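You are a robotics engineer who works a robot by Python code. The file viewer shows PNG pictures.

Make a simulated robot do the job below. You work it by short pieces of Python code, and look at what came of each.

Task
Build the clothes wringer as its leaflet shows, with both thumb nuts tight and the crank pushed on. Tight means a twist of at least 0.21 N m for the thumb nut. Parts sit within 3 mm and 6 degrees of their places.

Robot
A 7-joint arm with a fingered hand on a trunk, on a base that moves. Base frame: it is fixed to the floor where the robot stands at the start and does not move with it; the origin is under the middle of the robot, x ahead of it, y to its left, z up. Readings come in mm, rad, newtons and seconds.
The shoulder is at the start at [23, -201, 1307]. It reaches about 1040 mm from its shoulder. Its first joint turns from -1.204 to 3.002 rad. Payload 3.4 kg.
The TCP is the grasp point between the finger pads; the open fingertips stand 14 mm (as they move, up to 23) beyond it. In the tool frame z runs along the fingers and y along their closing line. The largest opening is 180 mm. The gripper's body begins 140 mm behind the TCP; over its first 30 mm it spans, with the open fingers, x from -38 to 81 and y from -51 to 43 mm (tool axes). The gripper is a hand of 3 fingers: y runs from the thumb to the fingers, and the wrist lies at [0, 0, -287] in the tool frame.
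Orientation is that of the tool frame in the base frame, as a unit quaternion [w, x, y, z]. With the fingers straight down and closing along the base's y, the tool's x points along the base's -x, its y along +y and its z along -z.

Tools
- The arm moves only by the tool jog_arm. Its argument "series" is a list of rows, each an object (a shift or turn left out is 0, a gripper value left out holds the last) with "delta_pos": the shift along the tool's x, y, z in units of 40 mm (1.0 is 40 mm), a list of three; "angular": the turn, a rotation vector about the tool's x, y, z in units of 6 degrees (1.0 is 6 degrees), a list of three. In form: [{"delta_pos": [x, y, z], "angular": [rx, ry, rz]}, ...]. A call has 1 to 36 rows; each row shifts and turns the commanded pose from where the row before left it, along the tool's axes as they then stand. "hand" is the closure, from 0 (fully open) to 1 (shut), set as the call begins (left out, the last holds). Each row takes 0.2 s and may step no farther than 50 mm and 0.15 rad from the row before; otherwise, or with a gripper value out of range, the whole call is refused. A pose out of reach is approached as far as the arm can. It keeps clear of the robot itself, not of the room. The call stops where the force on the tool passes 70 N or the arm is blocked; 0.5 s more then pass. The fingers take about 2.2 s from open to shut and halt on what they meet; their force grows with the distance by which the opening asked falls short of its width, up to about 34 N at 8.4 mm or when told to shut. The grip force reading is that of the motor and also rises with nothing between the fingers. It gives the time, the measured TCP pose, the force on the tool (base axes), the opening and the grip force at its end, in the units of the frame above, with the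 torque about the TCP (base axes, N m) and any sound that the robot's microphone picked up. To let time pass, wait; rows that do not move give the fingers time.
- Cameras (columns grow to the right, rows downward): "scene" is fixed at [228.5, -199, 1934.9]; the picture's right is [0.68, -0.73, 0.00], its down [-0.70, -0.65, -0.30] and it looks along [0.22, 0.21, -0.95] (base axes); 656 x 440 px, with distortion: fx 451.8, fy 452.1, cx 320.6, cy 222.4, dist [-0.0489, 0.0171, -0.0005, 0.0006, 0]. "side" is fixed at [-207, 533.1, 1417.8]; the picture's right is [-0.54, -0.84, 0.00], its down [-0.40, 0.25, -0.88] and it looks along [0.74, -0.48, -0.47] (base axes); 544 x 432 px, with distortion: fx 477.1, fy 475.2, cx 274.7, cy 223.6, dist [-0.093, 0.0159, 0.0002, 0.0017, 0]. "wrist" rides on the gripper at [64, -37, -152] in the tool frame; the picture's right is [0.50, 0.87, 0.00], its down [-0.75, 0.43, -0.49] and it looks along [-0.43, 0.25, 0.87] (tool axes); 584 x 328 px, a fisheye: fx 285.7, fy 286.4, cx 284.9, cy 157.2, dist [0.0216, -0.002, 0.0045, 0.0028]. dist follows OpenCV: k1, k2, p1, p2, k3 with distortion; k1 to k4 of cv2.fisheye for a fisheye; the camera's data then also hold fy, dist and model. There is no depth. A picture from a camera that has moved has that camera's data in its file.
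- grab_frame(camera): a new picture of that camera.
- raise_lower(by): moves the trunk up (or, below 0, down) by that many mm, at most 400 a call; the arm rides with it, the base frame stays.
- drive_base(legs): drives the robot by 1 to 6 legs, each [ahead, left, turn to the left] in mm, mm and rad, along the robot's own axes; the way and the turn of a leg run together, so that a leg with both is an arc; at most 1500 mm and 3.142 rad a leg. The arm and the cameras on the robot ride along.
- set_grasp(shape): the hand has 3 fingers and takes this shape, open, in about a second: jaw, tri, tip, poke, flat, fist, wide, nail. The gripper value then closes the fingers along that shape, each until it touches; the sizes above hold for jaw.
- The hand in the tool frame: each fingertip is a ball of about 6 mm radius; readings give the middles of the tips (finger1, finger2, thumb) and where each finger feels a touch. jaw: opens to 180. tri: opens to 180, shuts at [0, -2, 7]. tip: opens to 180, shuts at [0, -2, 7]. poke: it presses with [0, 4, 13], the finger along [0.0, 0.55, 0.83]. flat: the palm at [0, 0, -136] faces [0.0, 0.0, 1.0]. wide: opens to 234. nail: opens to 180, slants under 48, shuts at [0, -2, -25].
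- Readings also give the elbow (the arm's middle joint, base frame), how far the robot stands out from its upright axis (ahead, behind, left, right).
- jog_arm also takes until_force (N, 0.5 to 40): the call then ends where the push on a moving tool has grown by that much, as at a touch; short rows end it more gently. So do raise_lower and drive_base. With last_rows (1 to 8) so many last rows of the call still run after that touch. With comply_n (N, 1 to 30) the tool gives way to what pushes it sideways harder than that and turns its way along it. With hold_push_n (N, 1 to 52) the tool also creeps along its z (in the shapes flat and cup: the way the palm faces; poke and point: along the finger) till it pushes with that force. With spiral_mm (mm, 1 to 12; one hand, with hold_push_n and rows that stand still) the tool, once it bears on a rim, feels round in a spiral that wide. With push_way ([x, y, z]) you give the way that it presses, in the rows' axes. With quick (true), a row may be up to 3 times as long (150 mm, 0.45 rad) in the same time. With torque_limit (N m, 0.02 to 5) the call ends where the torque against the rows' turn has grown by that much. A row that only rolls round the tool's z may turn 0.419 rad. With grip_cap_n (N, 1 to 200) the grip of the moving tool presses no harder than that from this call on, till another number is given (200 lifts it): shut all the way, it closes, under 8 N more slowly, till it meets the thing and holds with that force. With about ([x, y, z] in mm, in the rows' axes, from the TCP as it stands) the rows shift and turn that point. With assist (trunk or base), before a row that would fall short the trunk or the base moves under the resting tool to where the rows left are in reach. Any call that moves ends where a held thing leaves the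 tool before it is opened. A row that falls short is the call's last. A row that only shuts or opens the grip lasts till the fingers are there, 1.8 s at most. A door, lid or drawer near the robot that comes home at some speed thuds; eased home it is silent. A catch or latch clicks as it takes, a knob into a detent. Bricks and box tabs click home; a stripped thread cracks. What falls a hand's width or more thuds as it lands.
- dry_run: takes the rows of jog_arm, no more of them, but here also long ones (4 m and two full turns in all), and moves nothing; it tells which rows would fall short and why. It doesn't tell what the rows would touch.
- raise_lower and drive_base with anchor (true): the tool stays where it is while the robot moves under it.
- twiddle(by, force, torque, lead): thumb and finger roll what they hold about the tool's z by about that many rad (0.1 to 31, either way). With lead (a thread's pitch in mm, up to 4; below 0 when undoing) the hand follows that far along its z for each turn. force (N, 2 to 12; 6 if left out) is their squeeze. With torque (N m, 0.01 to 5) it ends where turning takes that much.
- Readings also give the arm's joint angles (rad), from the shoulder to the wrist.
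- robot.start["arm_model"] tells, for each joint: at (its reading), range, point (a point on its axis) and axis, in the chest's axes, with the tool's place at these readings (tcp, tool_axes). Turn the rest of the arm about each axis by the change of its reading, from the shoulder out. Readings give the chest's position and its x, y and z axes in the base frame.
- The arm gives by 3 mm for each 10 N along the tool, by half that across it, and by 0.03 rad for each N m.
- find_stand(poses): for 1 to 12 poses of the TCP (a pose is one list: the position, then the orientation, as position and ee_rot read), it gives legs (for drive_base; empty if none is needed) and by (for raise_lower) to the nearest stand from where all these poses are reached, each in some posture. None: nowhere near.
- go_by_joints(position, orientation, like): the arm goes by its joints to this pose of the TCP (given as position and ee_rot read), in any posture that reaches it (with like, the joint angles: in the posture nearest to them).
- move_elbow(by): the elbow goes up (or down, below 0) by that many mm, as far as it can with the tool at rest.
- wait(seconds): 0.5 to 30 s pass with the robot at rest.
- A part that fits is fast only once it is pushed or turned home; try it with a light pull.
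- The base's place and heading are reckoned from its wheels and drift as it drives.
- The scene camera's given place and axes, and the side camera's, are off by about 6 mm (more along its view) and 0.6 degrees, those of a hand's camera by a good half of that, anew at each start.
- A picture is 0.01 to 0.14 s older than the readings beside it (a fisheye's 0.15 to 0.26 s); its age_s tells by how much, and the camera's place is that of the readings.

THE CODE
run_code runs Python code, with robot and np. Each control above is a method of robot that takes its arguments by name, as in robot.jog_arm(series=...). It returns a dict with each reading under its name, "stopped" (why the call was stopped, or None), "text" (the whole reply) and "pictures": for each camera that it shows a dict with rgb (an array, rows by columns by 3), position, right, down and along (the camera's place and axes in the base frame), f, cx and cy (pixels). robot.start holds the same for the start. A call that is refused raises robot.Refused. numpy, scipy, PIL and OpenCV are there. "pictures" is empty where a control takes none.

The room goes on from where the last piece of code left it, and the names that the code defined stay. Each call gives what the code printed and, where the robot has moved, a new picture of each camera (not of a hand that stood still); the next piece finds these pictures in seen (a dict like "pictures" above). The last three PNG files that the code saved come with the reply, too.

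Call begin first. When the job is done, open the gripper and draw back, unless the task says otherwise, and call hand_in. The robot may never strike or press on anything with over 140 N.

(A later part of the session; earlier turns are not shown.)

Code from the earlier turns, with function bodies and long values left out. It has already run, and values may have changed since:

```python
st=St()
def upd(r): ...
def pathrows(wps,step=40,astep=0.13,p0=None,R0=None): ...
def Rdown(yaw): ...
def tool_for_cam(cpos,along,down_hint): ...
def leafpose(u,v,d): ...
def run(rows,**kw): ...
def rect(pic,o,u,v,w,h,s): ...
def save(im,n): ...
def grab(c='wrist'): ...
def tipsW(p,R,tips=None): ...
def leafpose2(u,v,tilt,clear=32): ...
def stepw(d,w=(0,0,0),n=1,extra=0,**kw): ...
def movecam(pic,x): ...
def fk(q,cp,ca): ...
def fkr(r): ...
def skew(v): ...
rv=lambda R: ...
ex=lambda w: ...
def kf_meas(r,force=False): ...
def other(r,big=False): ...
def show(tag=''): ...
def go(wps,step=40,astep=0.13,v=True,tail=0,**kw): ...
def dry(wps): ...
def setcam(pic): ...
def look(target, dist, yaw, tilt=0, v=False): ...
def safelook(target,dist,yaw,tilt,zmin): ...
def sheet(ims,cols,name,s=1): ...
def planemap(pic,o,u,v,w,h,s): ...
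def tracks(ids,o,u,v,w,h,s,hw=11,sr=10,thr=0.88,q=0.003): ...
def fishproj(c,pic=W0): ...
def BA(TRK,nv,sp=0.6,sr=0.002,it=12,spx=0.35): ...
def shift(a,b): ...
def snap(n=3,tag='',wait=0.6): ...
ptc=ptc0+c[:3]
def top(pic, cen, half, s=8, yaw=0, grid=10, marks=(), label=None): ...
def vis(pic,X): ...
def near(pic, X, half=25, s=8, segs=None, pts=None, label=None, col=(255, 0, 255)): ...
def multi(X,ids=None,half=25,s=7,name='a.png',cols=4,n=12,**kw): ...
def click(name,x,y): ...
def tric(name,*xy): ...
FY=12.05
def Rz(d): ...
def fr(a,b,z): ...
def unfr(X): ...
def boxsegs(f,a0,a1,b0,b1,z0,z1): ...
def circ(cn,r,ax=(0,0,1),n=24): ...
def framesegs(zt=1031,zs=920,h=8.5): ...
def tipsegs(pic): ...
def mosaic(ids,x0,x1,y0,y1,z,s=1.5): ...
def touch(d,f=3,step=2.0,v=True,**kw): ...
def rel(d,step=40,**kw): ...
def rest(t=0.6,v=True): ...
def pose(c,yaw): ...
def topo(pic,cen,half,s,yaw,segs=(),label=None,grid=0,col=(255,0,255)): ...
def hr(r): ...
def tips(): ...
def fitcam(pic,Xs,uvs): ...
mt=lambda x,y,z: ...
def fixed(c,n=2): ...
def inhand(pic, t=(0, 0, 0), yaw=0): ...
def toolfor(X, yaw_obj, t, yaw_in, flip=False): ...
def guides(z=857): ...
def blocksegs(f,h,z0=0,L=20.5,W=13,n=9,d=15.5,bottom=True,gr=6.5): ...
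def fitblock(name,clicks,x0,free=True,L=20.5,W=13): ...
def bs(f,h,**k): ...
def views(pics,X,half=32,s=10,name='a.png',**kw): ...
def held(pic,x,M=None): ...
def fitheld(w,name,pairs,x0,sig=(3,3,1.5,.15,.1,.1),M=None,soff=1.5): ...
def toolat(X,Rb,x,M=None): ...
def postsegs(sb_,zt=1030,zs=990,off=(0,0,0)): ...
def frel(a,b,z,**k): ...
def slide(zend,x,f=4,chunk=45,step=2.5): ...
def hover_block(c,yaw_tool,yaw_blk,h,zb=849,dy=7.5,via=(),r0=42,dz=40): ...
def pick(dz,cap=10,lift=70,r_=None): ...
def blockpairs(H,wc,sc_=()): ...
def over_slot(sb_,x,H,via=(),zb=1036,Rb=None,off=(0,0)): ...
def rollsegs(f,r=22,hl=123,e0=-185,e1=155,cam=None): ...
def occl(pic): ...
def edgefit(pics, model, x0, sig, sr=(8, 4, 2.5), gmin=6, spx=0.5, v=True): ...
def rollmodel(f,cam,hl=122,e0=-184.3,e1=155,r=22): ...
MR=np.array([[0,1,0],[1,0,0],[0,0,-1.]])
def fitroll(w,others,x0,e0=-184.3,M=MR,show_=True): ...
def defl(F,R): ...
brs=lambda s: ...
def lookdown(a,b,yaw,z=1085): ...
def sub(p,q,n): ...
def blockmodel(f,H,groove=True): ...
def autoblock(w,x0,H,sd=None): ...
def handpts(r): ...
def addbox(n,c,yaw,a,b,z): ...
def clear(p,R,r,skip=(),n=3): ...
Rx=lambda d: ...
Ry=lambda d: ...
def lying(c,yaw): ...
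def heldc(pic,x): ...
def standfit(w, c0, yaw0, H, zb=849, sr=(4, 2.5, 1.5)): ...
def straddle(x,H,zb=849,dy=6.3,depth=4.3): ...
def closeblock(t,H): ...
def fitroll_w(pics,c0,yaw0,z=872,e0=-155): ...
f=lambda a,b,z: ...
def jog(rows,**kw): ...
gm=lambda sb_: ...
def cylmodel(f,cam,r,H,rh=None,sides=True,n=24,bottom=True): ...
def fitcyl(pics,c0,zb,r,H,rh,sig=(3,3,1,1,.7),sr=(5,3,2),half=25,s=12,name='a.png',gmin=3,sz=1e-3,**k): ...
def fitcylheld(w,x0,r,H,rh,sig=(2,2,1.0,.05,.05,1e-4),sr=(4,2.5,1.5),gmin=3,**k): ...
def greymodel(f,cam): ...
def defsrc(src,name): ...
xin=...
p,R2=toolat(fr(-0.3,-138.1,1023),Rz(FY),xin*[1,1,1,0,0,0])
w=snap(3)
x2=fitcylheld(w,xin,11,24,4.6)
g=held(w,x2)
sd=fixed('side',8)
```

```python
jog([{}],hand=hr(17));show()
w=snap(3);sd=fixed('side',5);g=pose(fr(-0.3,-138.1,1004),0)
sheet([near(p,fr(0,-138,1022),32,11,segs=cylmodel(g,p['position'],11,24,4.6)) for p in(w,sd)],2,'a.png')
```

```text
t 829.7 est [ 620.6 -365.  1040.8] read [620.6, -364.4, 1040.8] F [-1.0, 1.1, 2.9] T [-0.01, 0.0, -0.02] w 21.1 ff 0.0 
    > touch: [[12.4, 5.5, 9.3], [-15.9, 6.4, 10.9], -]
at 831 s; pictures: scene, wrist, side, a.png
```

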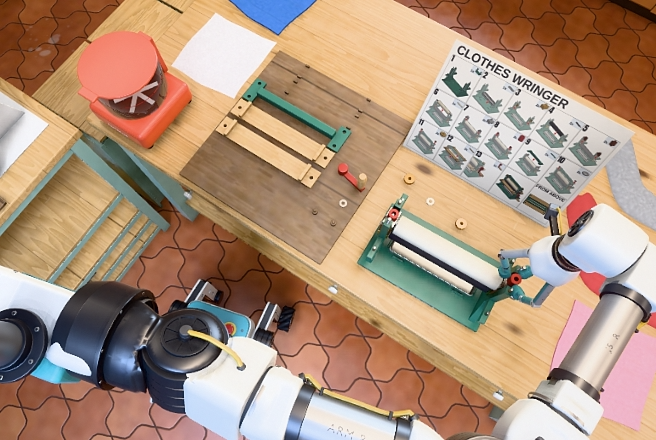

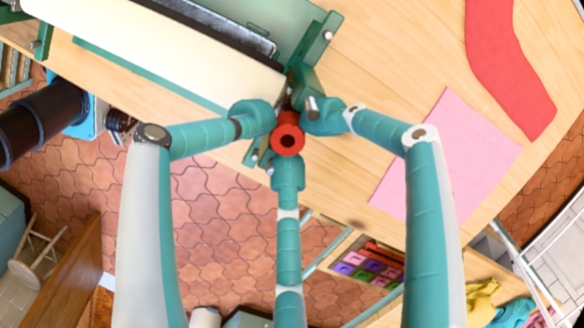

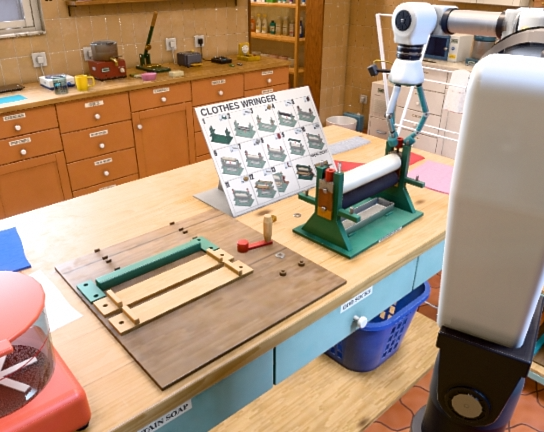

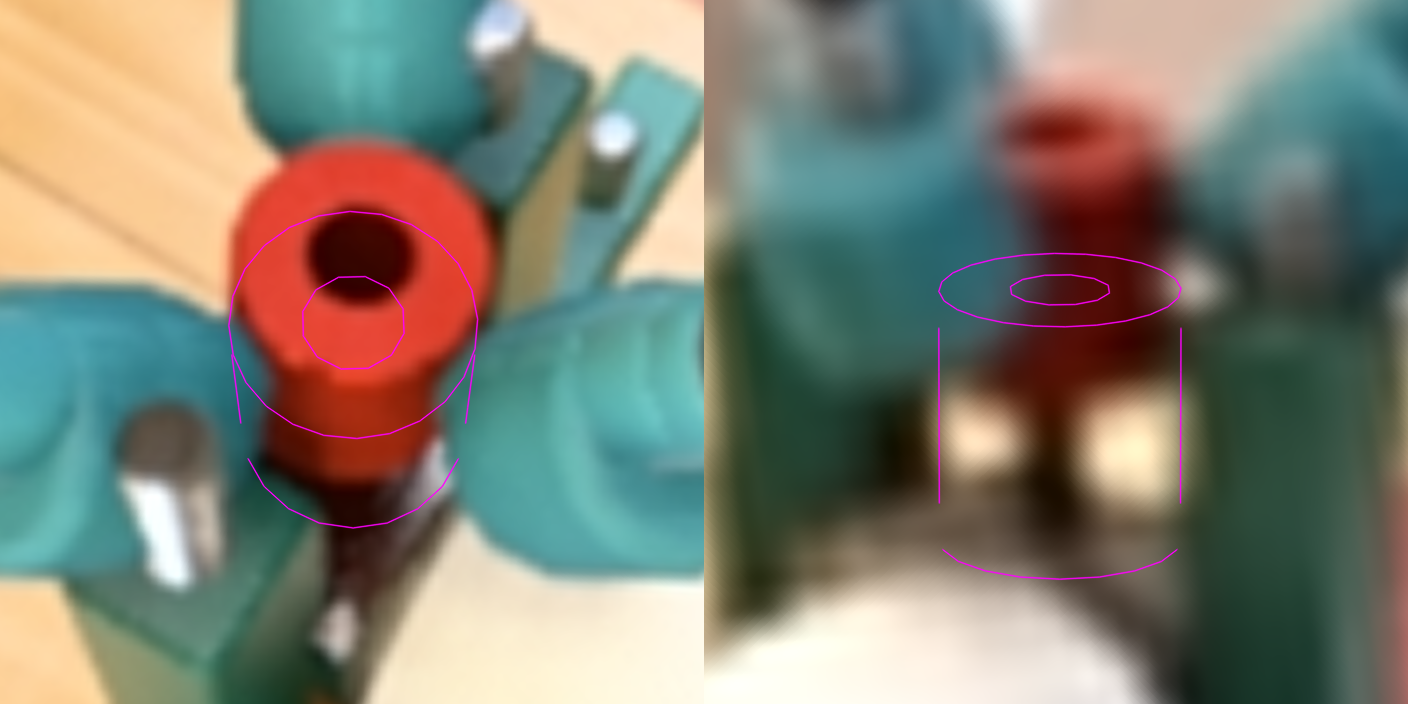

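```python
frel(0,-0.7,1.8);rest();tips()
w=snap(3);sd=fixed('side',5);g=pose(fr(-0.3,-138.1,1004),0)
sheet([near(p,fr(0,-138,1022),32,11,segs=cylmodel(g,p['position'],11,24,4.6)) for p in(w,sd)],2,'a.png')
```

```text
t 831.3 est [ 620.5 -365.2 1042.7] read [619.6, -364.4, 1042.8] F [-0.7, -0.6, 1.7] T [0.03, 0.0, 0.01] w 20.9 ff 0.0 
    > touch: [[15.0, 5.0, 12.9], [-18.3, 5.8, 12.9], -]
rest t 832.0 est [ 620.5 -365.2 1042.7] read [620.3, -364.5, 1042.7] F [-1.2, -0.6, 2.7] T [-0.02, -0.01, -0.03] w 22.1 ff 0.1 
    > touch: [[16.9, 7.1, 12.5], [-19.1, 7.2, 14.3], -]
   tips [[15.3, 8.9, 7.4], [-17.2, 10.3, 7.0], [-0.4, -15.5, 6.9]] touch [[16.9, 7.1, 12.5], [-19.1, 7.2, 14.3], None] w 22.1 ff 0.1
at 833 s; pictures: scene, wrist, side, a.png
```

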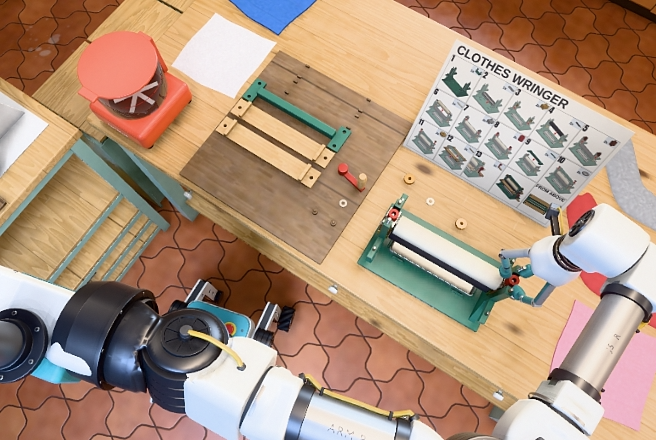

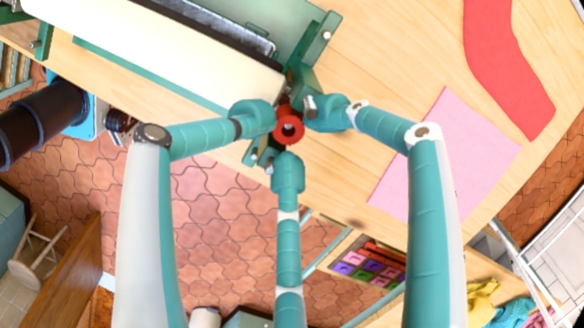

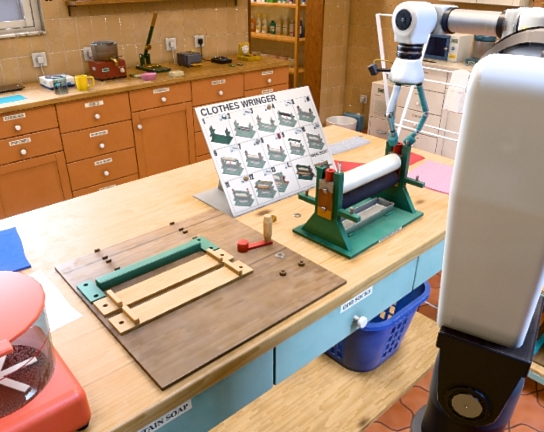

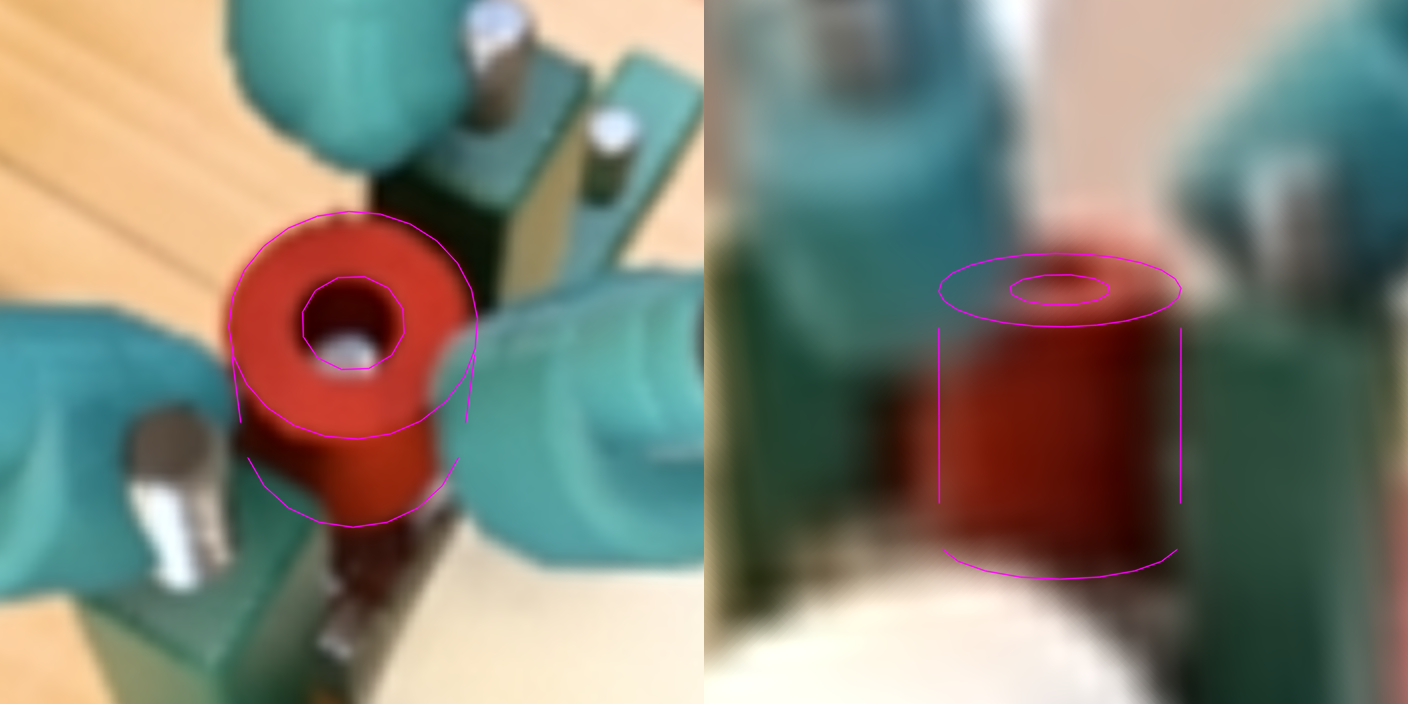

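```python
rel([0,0,25],step=6,v=False);rel([0,0,70],step=25,hand=hr(60))
bf=pose([661,294,0],10)
def lookat(X,yaw,z,back=0.55):
    R=Rdown(yaw);o=R@ptc*back;return np.array([X[0]-o[0],X[1]-o[1],z]),R
go([(fr(0,60,1140),Rdown(220)),(np.array([640,100,1100.]),Rdown(250)),lookat(bf(0,-138,0),270,925)],step=40);wb1=snap(3)
go([lookat(bf(0,0,0),280,935,0)]);wb2=snap(3)
go([lookat(bf(0,138,0),280,925)]);wb3=snap(3)
save(np.vstack([topo(p,bf(0,0,860),(200,60),3.8,10,[]) for p in(wb1,wb2,wb3)]),'a.png')
```

```text
t 835.3 est [ 620.2 -365.1 1137.4] read [620.1, -365.6, 1136.7] F [0.4, 0.8, 0.0] T [0.02, -0.01, 0.0] w 106.5 ff 0.0 
 t 839.5 est [705.9 123.7 922.6] read [705.9, 124.2, 921.9] F [0.7, 0.1, 0.1] T [0.0, 0.03, 0.01] w 108.5 ff 0.1 
 t 841.8 est [660.7 293.3 934.4] read [660.6, 292.5, 933.9] F [0.4, 0.0, -0.4] T [-0.03, -0.03, 0.01] w 108.5 ff 0.1 
 t 843.6 est [663.7 398.9 926.4] read [663.2, 398.7, 928.3] F [-0.5, 0.3, -0.1] T [0.02, 0.03, 0.03] w 108.5 ff 0.1
at 844 s; pictures: scene, wrist, side, a.png
```

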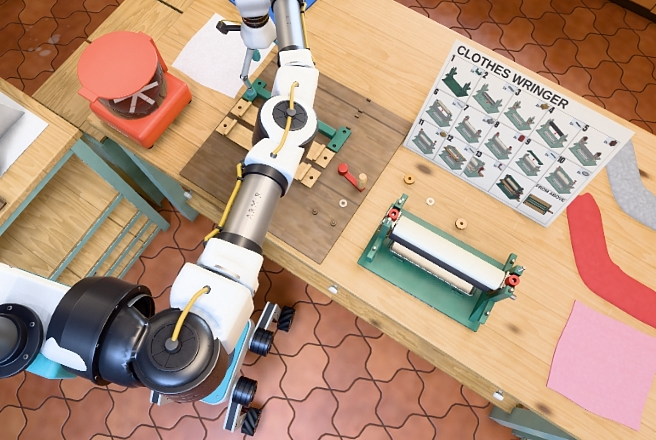

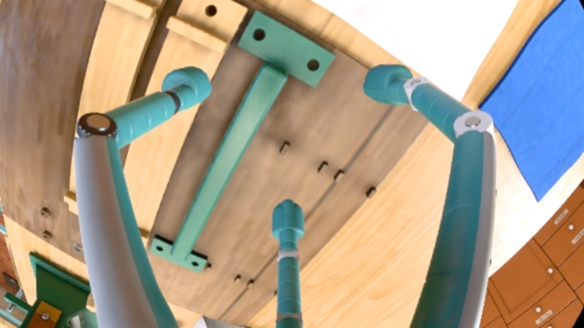

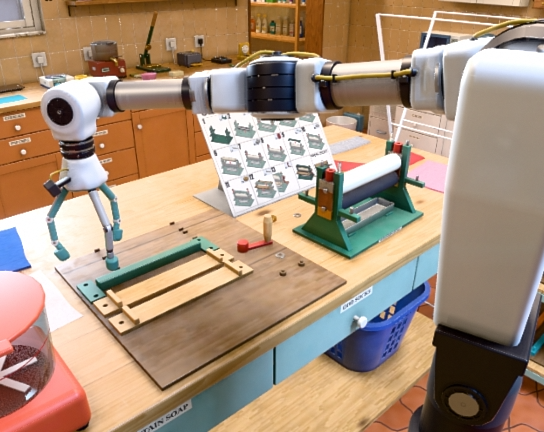

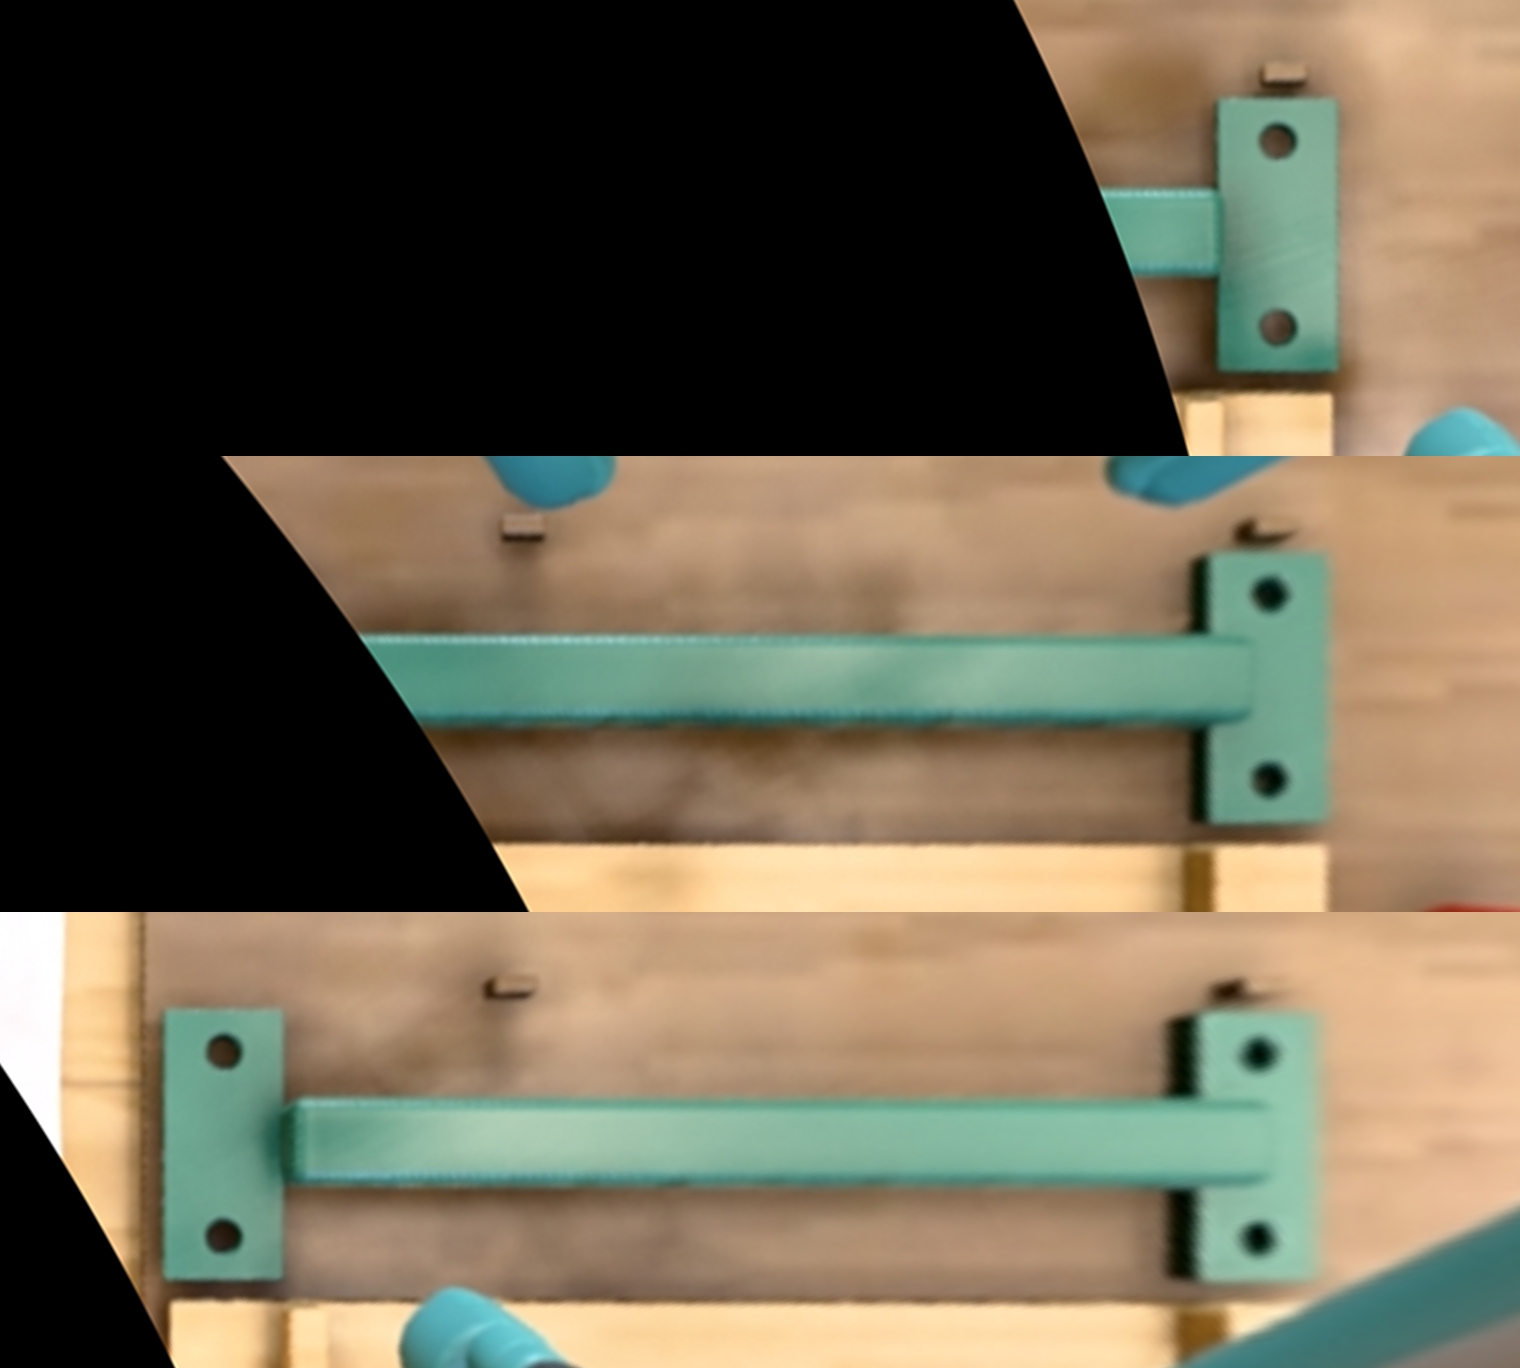

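```python
def barmodel(f,cam,d,outline=False):
    ha,hb,rh,pa,pb,hp,rw,rl,hr_=d;S=[];o=f(0,0,0);Rb=np.c_[f(1,0,0)-o,f(0,1,0)-o,f(0,0,1)-o];cl=Rb.T@(cam-o);ax=Rb[:,2]
    for sb_ in(-1,1):
        for sa_ in(-1,1):
            S.append(circ(f(sa_*ha,sb_*hb,hp),rh,ax,12))
            S.append(sub(f(sa_*pa,sb_*(hb-pb+2),hp),f(sa_*pa,sb_*(hb+pb-2),hp),5))
            S.append(sub(f(sa_*(pa-2),sb_*(hb-pb),hp),f(sa_*(rw+4),sb_*(hb-pb),hp),4))
        S.append(sub(f(-pa+2,sb_*(hb+pb),hp),f(pa-2,sb_*(hb+pb),hp),10))
    for sa_ in(-1,1):
        z=hr_-1 if cl[0]*sa_<rw else 0
        S.append(sub(f(sa_*rw,-rl+22,z),f(sa_*rw,rl-22,z),30))
    return S
d0=[24.5,138.5,4.9,35.5,15.7,8,10.5,122,22]
m=lambda x,p:barmodel(pose([x[0],x[1],849],x[2]),p['position'],x[3:])
xb=edgefit([wb1,wb2,wb3],m,[661,294,10]+d0,[3,3,1,.5,1,.5,1,1,2,1,.01,4],sr=(6,4,2.5,1.5),gmin=4,spx=.3);print(xb.round(2))
save(np.vstack([topo(p,bf(0,0,857),(200,60),3.8,10,m(xb,p)) for p in(wb1,wb2,wb3)]),'a.png')
sd=fixed('side',5);f=pose([xb[0],xb[1],849],xb[2])
views([sd],f(0,0,10),half=(170,70),s=4.5,name='b.png',segs=boxsegs(f,-10.5,10.5,-122,122,0,22))
```

```text
n [52, 68, 145] med px 0.22
[659.82 295.91   9.93  24.7  138.73   4.88  36.24  15.83   7.17   8.85 122.    34.11]
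at 844 s; pictures: a.png, b.png
```

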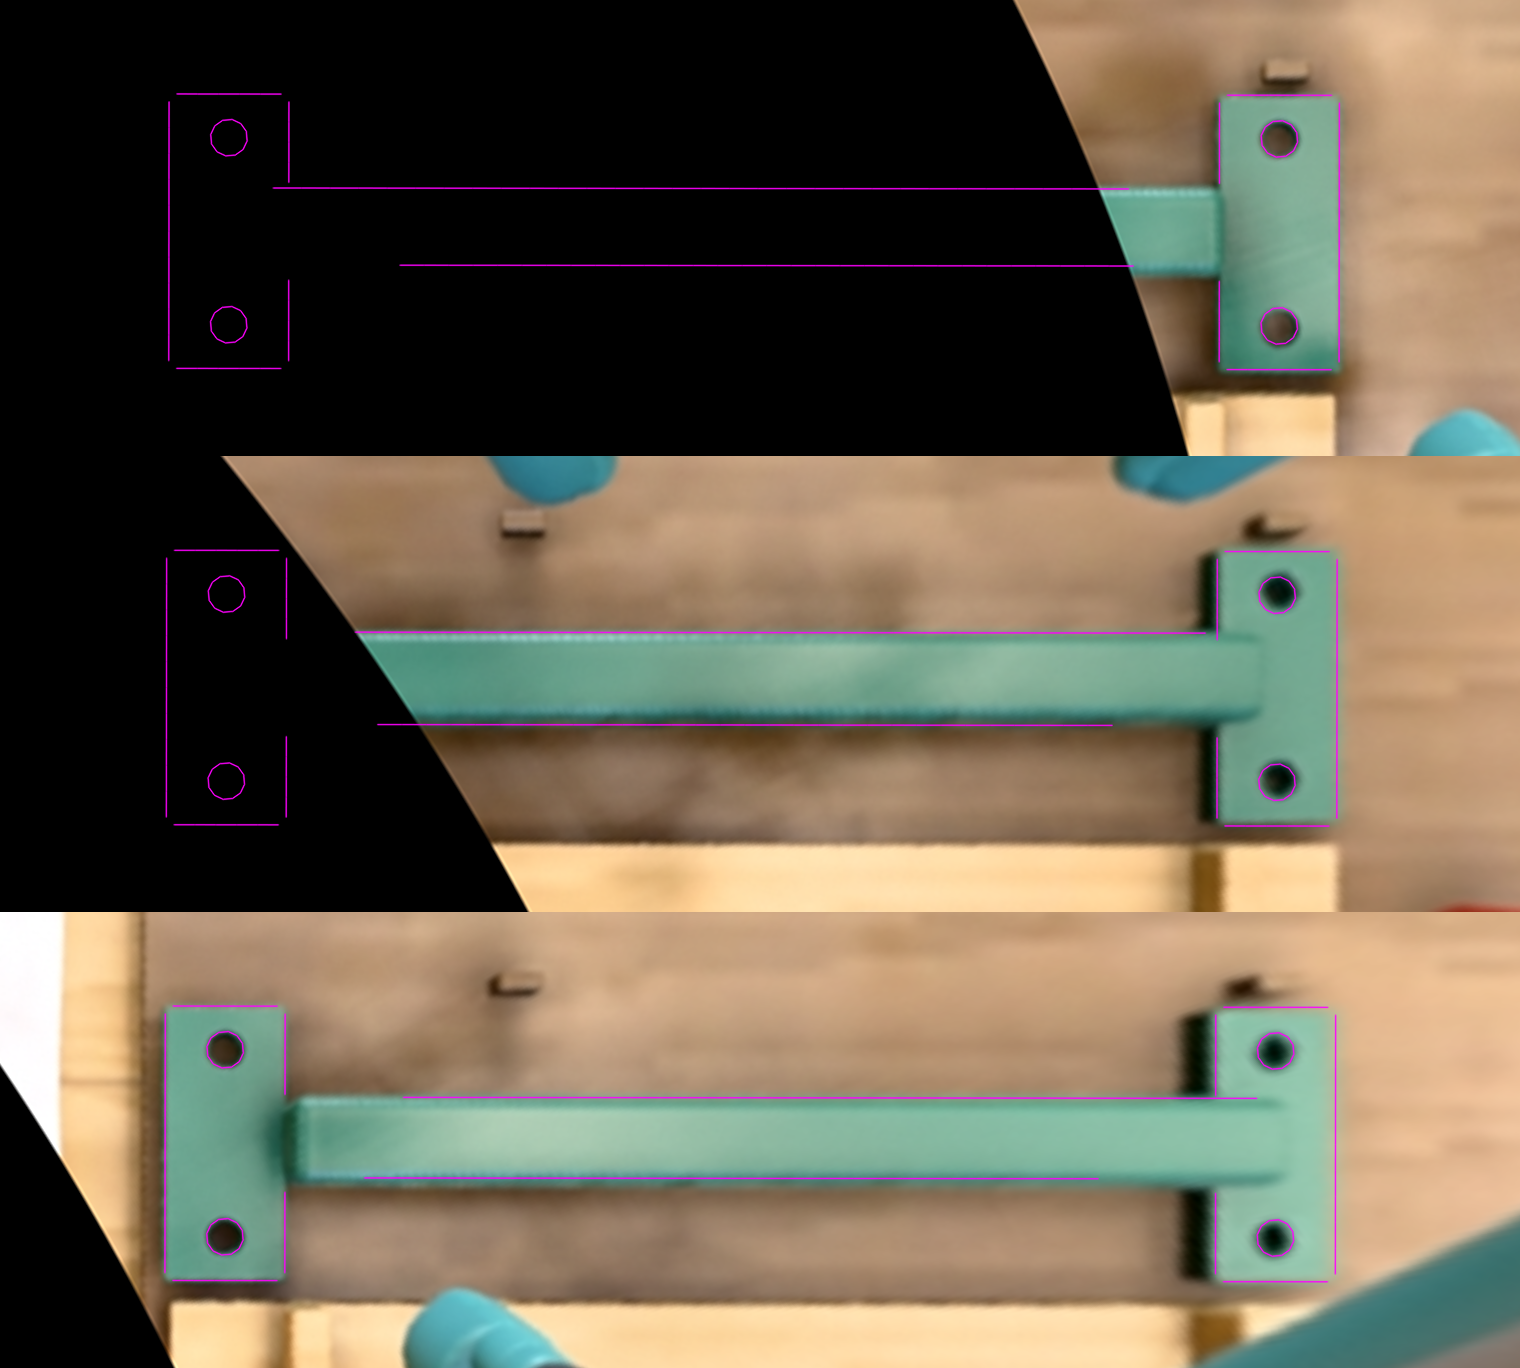

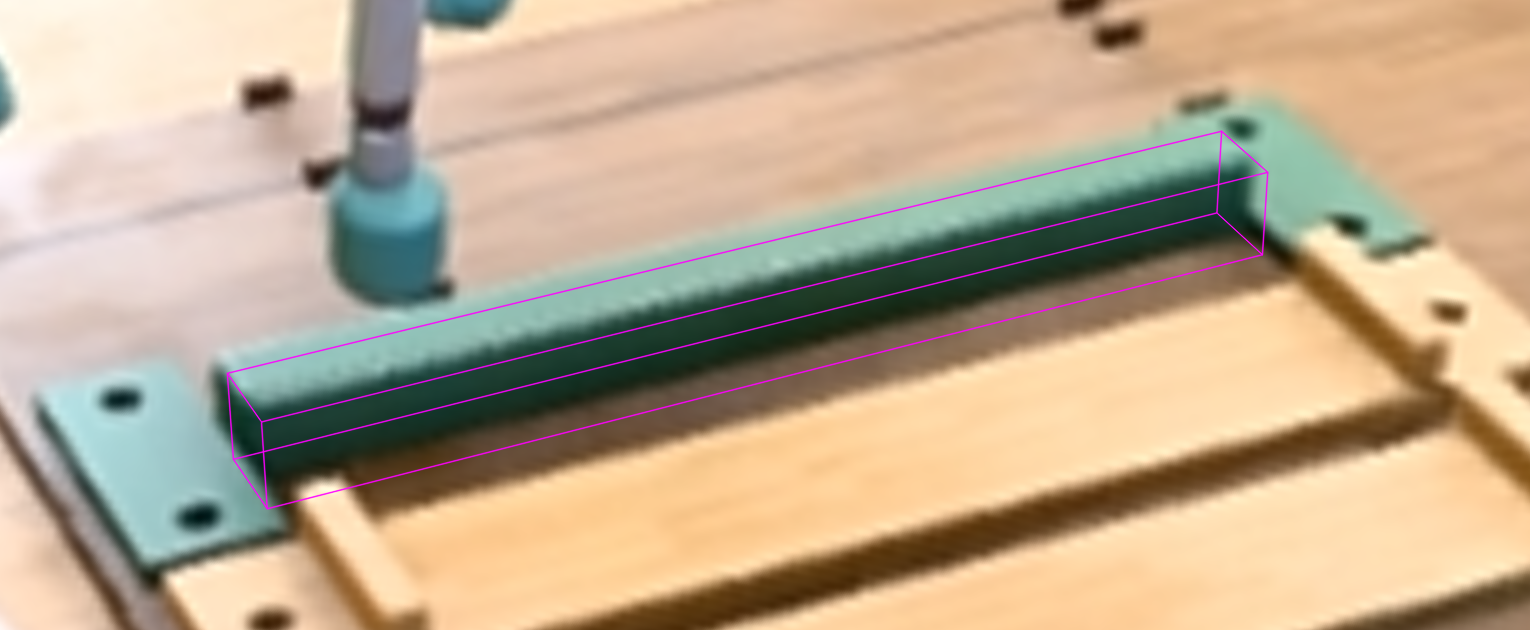

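```python
DB=[24.6,138.3,4.9,36.1,15.8,7.3,11,122,22]
def barmodel(f,cam,d=None):
    ha,hb,rh,pa,pb,hp,rw,rl,hr_=DB if d is None else d;S=[];o=f(0,0,0);Rb=np.c_[f(1,0,0)-o,f(0,1,0)-o,f(0,0,1)-o];cl=Rb.T@(cam-o);ax=Rb[:,2]
    for sb_ in(-1,1):
        for sa_ in(-1,1):
            S.append(circ(f(sa_*ha,sb_*hb,hp),rh,ax,12))
            S.append(sub(f(sa_*pa,sb_*(hb-pb+2),hp),f(sa_*pa,sb_*(hb+pb-2),hp),5))
            S.append(sub(f(sa_*(pa-2),sb_*(hb-pb),hp),f(sa_*(rw+4),sb_*(hb-pb),hp),4))
        S.append(sub(f(-pa+2,sb_*(hb+pb),hp),f(pa-2,sb_*(hb+pb),hp),10))
    for sa_ in(-1,1):
        z=hr_-1.5 if cl[0]*sa_<rw else 1
        S.append(sub(f(sa_*rw,-rl+22,z),f(sa_*rw,rl-22,z),30))
    return S
R=Rdown(279.93);pgb=np.array([659.8,295.9,869])+5.3*R[:,1]
go([(pgb+[0,0,55],R)],hand=hr(32));go([(pgb,R)],step=6,until_force=3);wb4=snap(3)
m=lambda x,p:barmodel(pose([x[0],x[1],849+x[3]],x[2]),p['position'],DB[:6]+[x[4],122,x[5]])
xb=edgefit([wb4],m,[659.8,295.9,9.93,0,11,22],[2,2,1,.3,.5,.5],sr=(5,3,2),gmin=4,spx=.3);print(xb.round(2))
print('in tool',st.Re.T@(np.array([xb[0],xb[1],849])-st.pe))
save(np.vstack([topo(p,bf(0,0,857),(200,60),3.8,10,m(xb,p)) for p in(wb4,)]),'a.png')
```

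```text
t 846.2 est [665.6 295.5 923.9] read [667.6, 291.3, 923.6] F [0.2, 0.2, 0.0] T [-0.01, -0.03, 0.04] w 52.4 ff 0.2 
 t 849.8 est [665.1 296.9 868.9] read [665.3, 297.3, 868.7] F [-0.2, 0.6, -0.1] T [-0.01, -0.03, -0.04] w 52.4 ff 0.1 
n [81] med px 0.25
[660.52 294.07   9.74   0.43  10.86  22.13]
in tool [-2.02  -4.983 19.936]
at 850 s; pictures: scene, wrist, side, a.png
```

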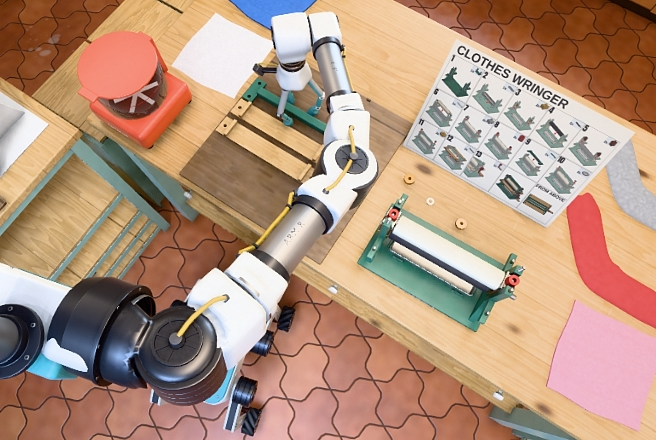

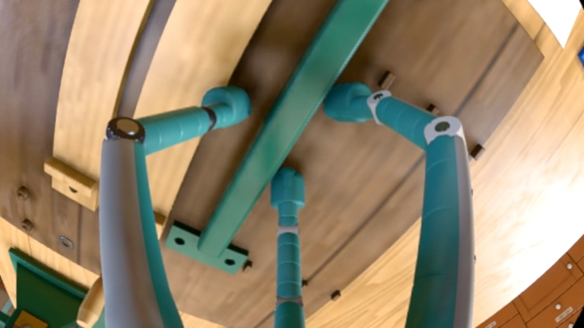

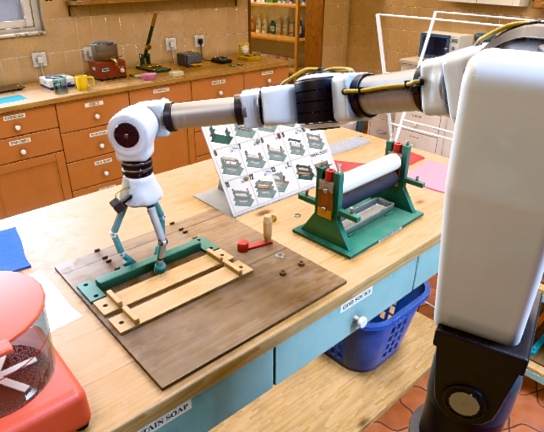

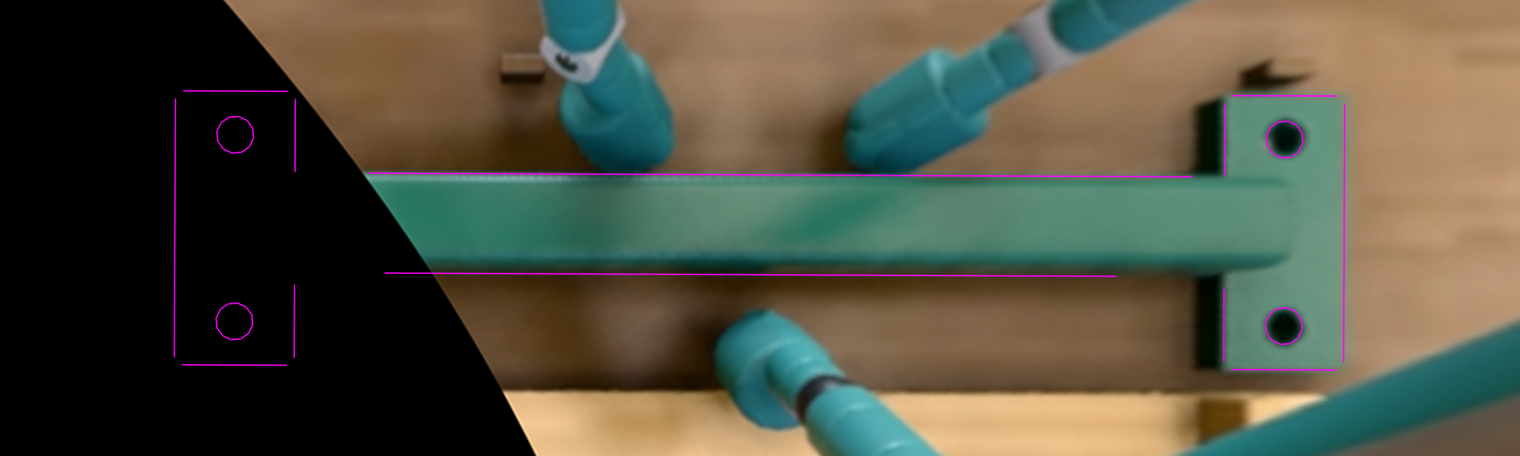

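```python
jog([{}],hand=hr(16),grip_cap_n=14);rest(v=False);show();tips()
wb5=snap(3)
def fitbar(w,others,x0,sig=(3,2,2,.06,.03,.03),show_=True):
    def model(x,p):
        f=held(w,x[:6],MR)
        if p['model']!='fisheye':
            k=6 if p['f']>470 else 8;off=x[k]*p['right']+x[k+1]*p['down'];f0=f;f=lambda a,b,z:f0(a,b,z)+off
        return barmodel(f,p['position'])
    x=edgefit([w]+others,model,list(x0)+[0]*4,list(sig)+[1.]*4,sr=(7,4,2.5,1.5),gmin=4,spx=0.3)
    print('t',x[:3].round(2),'deg',np.degrees(x[3:6]).round(2),'off',x[6:].round(1))
    if show_:
        g=held(w,x[:6],MR);c=g(0,0,7)
        save(np.vstack([topo(w,c,(200,50),3.8,np.degrees(np.arctan2(*(g(1,0,7)-c)[1::-1])),model(x,w))]+[near(o,c,(200,75),3.8,segs=model(x,o)) for o in others]),'a.png')
    return x[:6]
x0=fitbar(wb5,[],[-2,-5.3,20,0,0,0],show_=False)
rel([0,0,8],step=2);rest();tips()
w=snap(3);xbar=fitbar(w,[],x0)
```

```text
t 852.5 est [665.1 296.6 868.8] read [665.7, 295.1, 868.3] F [2.7, 0.5, 0.0] T [0.01, 0.0, 0.04] w 25.0 ff 14.3 
    > touch: [[7.6, 3.6, 5.0], [-7.7, 3.9, 5.8], [0.2, -18.1, 6.5]]
   tips [[7.3, 7.5, 4.4], [-8.1, 8.5, 5.1], [0.2, -21.0, 5.9]] touch [[7.6, 3.6, 5.0], [-7.7, 3.9, 5.8], [0.2, -18.1, 6.5]] w 25.0 ff 14.3
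n [65] med px 0.06
t [-1.75 -6.43 21.55] deg [-0.04 -1.07  0.34] off [0. 0. 0. 0.]
 t 854.2 est [665.1 296.6 876.6] read [664.5, 296.4, 873.8] F [-0.3, -0.4, -8.1] T [-0.02, -0.08, -0.02] w 26.8 ff 13.9 
    > touch: [[8.0, 2.7, 4.8], [-8.8, 3.1, 5.2], [-0.4, -18.8, 6.9]]
rest t 854.8 est [664.9 296.4 876.7] read [664.0, 295.7, 876.7] F [-0.8, 0.5, -9.3] T [0.03, -0.06, -0.02] w 26.8 ff 13.8 
    > touch: [[8.0, 3.5, 5.3], [-8.5, 2.9, 5.1], [-0.3, -19.2, 7.6]]
   tips [[7.4, 7.6, 4.7], [-9.0, 6.1, 4.5], [0.4, -23.4, 6.8]] touch [[8.0, 3.5, 5.3], [-8.5, 2.9, 5.1], [-0.3, -19.2, 7.6]] w 26.8 ff 13.8
n [68] med px 0.01
t [-1.33 -7.3  21.76] deg [-0.87 -1.74  0.85] off [0. 0. 0. 0.]
at 855 s; pictures: scene, wrist, side, a.png
```

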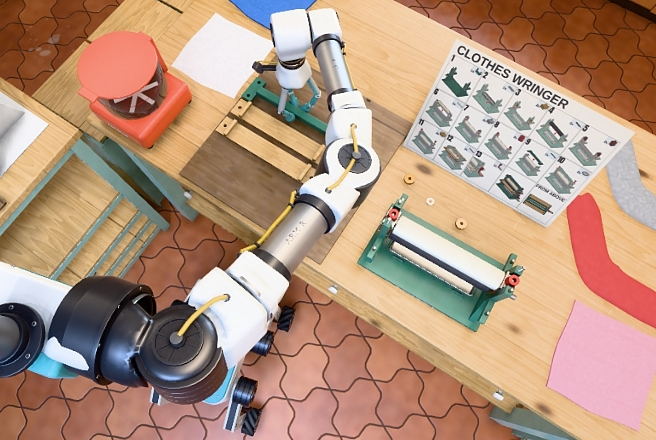

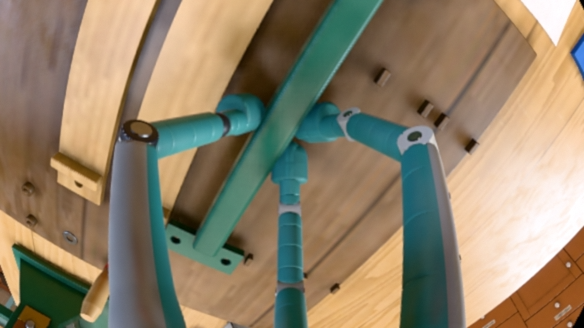

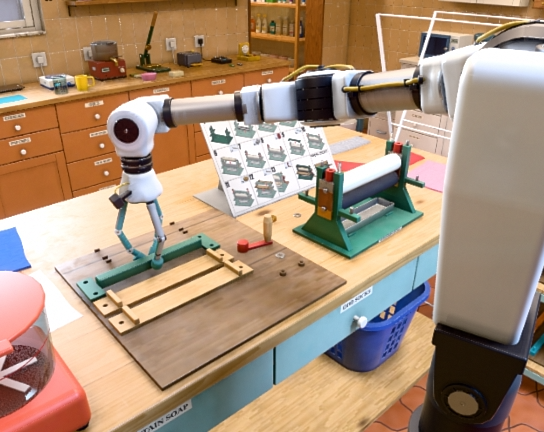

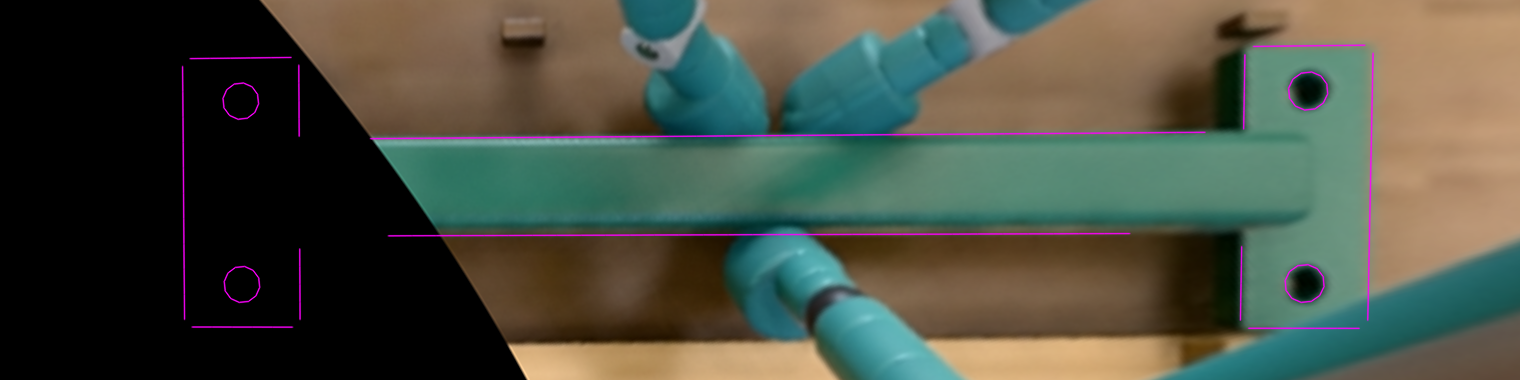

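```python
rel([0,0,14],step=3);rest();tips()
w=snap(3);xbar=fitbar(w,[],xbar,show_=False)
rest(3,v=False)
w=snap(3);xbar=fitbar(w,[],xbar,show_=False);tips()
sd=fixed('side',4);g=held(w,xbar,MR)
views([sd],g(0,0,10),half=(180,70),s=4.2,name='b.png',segs=barmodel(g,sd['position']))
```

```text
t 857.1 est [664.9 296.3 890.9] read [664.9, 294.9, 890.5] F [-0.2, -0.1, -8.4] T [0.01, -0.08, 0.0] w 26.2 ff 13.7 
    > touch: [[8.0, 2.9, 4.9], [-9.2, 3.7, 4.5], [0.4, -18.4, 6.5]]
rest t 857.7 est [664.9 296.3 890.9] read [664.8, 295.1, 890.6] F [-0.2, 0.6, -8.8] T [0.01, -0.09, 0.01] w 26.2 ff 14.5 
    > touch: [[7.7, 2.5, 5.0], [-9.5, 3.3, 5.4], [0.0, -19.0, 7.7]]
   tips [[7.4, 7.6, 4.7], [-9.2, 7.6, 5.2], [0.1, -22.0, 7.1]] touch [[7.7, 2.5, 5.0], [-9.5, 3.3, 5.4], [0.0, -19.0, 7.7]] w 26.2 ff 14.5
n [72] med px 0.02
t [-1.1  -7.3  21.74] deg [-0.25 -1.91  0.62] off [0. 0. 0. 0.]
n [74] med px 0.02
t [-1.13 -7.34 21.53] deg [-0.26 -1.8   0.6 ] off [0. 0. 0. 0.]
   tips [[7.4, 7.6, 4.7], [-9.2, 7.6, 5.2], [0.1, -22.0, 7.1]] touch [[8.7, 3.5, 4.5], [-8.7, 2.5, 5.8], [-0.7, -18.8, 7.8]] w 26.2 ff 14.1
at 862 s; pictures: scene, wrist, side, b.png
```

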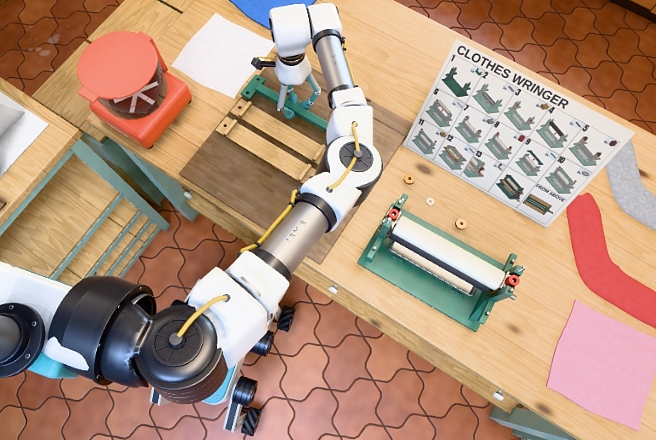

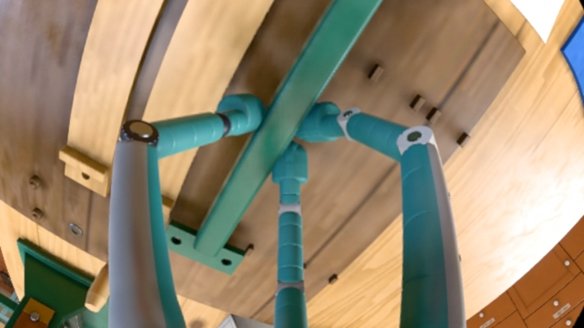

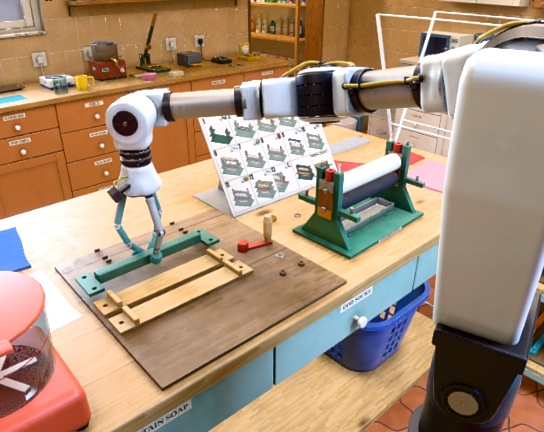

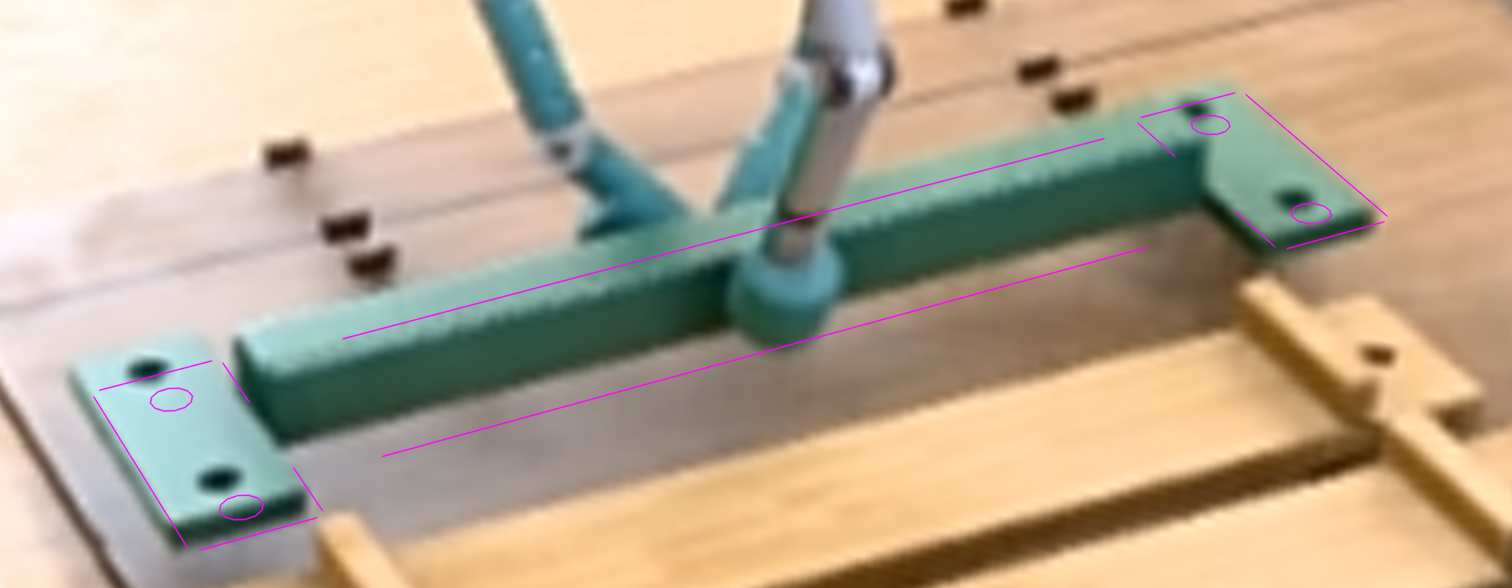

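```python
xbar=np.array([-0.5,-7.3,21.2,0,np.radians(-1.0),np.radians(0.6)])
p,R=toolat(fr(0,-0.35,1078),Rz(FY),xbar,MR)
wps=[(st.pe+[0,0,60],None),(np.array([650,230,1095.]),None),(p+[0,60,5],R),(p,R)]
print(dry(wps+[(p-[0,0,50],R)]).split('\n')[0])
go([wps[0]],step=8,v=False);go(wps[1:],step=16,astep=0.03);tips()
w=snap(3)
xb2=fitbar(w,[fixed('side',4),fixed('scene',4)],xbar)
g=held(w,xb2,MR)
for sb_ in(1,-1): print([unfr(g(sa_*24.5,sb_*138,0)).round(1) for sa_ in(-1,1)])
```

```text
every row is in reach
 t 873.7 est [ 597.3 -229.8 1100.4] read [596.6, -229.2, 1098.9] F [0.4, 0.3, -9.0] T [0.03, -0.04, 0.0] w 26.1 ff 14.4 
    > touch: [[7.9, 2.5, 6.1], [-9.4, 3.0, 6.0], [0.1, -19.3, 5.6]]
   tips [[7.4, 7.6, 4.7], [-9.2, 7.6, 5.2], [0.1, -22.0, 7.1]] touch [[7.9, 2.5, 6.1], [-9.4, 3.0, 6.0], [0.1, -19.3, 5.6]] w 26.1 ff 14.4
n [44, 53, 16] med px 0.45
t [ 1.32 -7.11 23.76] deg [-0.85 -1.47  0.21] off [-0.5  2.2 -0.2  1. ]
[array([ -24.9,  140. , 1073.6]), array([  24.1,  140.4, 1074.4])]
[array([ -23.1, -136. , 1076.4]), array([  25.9, -135.6, 1077.1])]
at 874 s; pictures: scene, wrist, side, a.png
```

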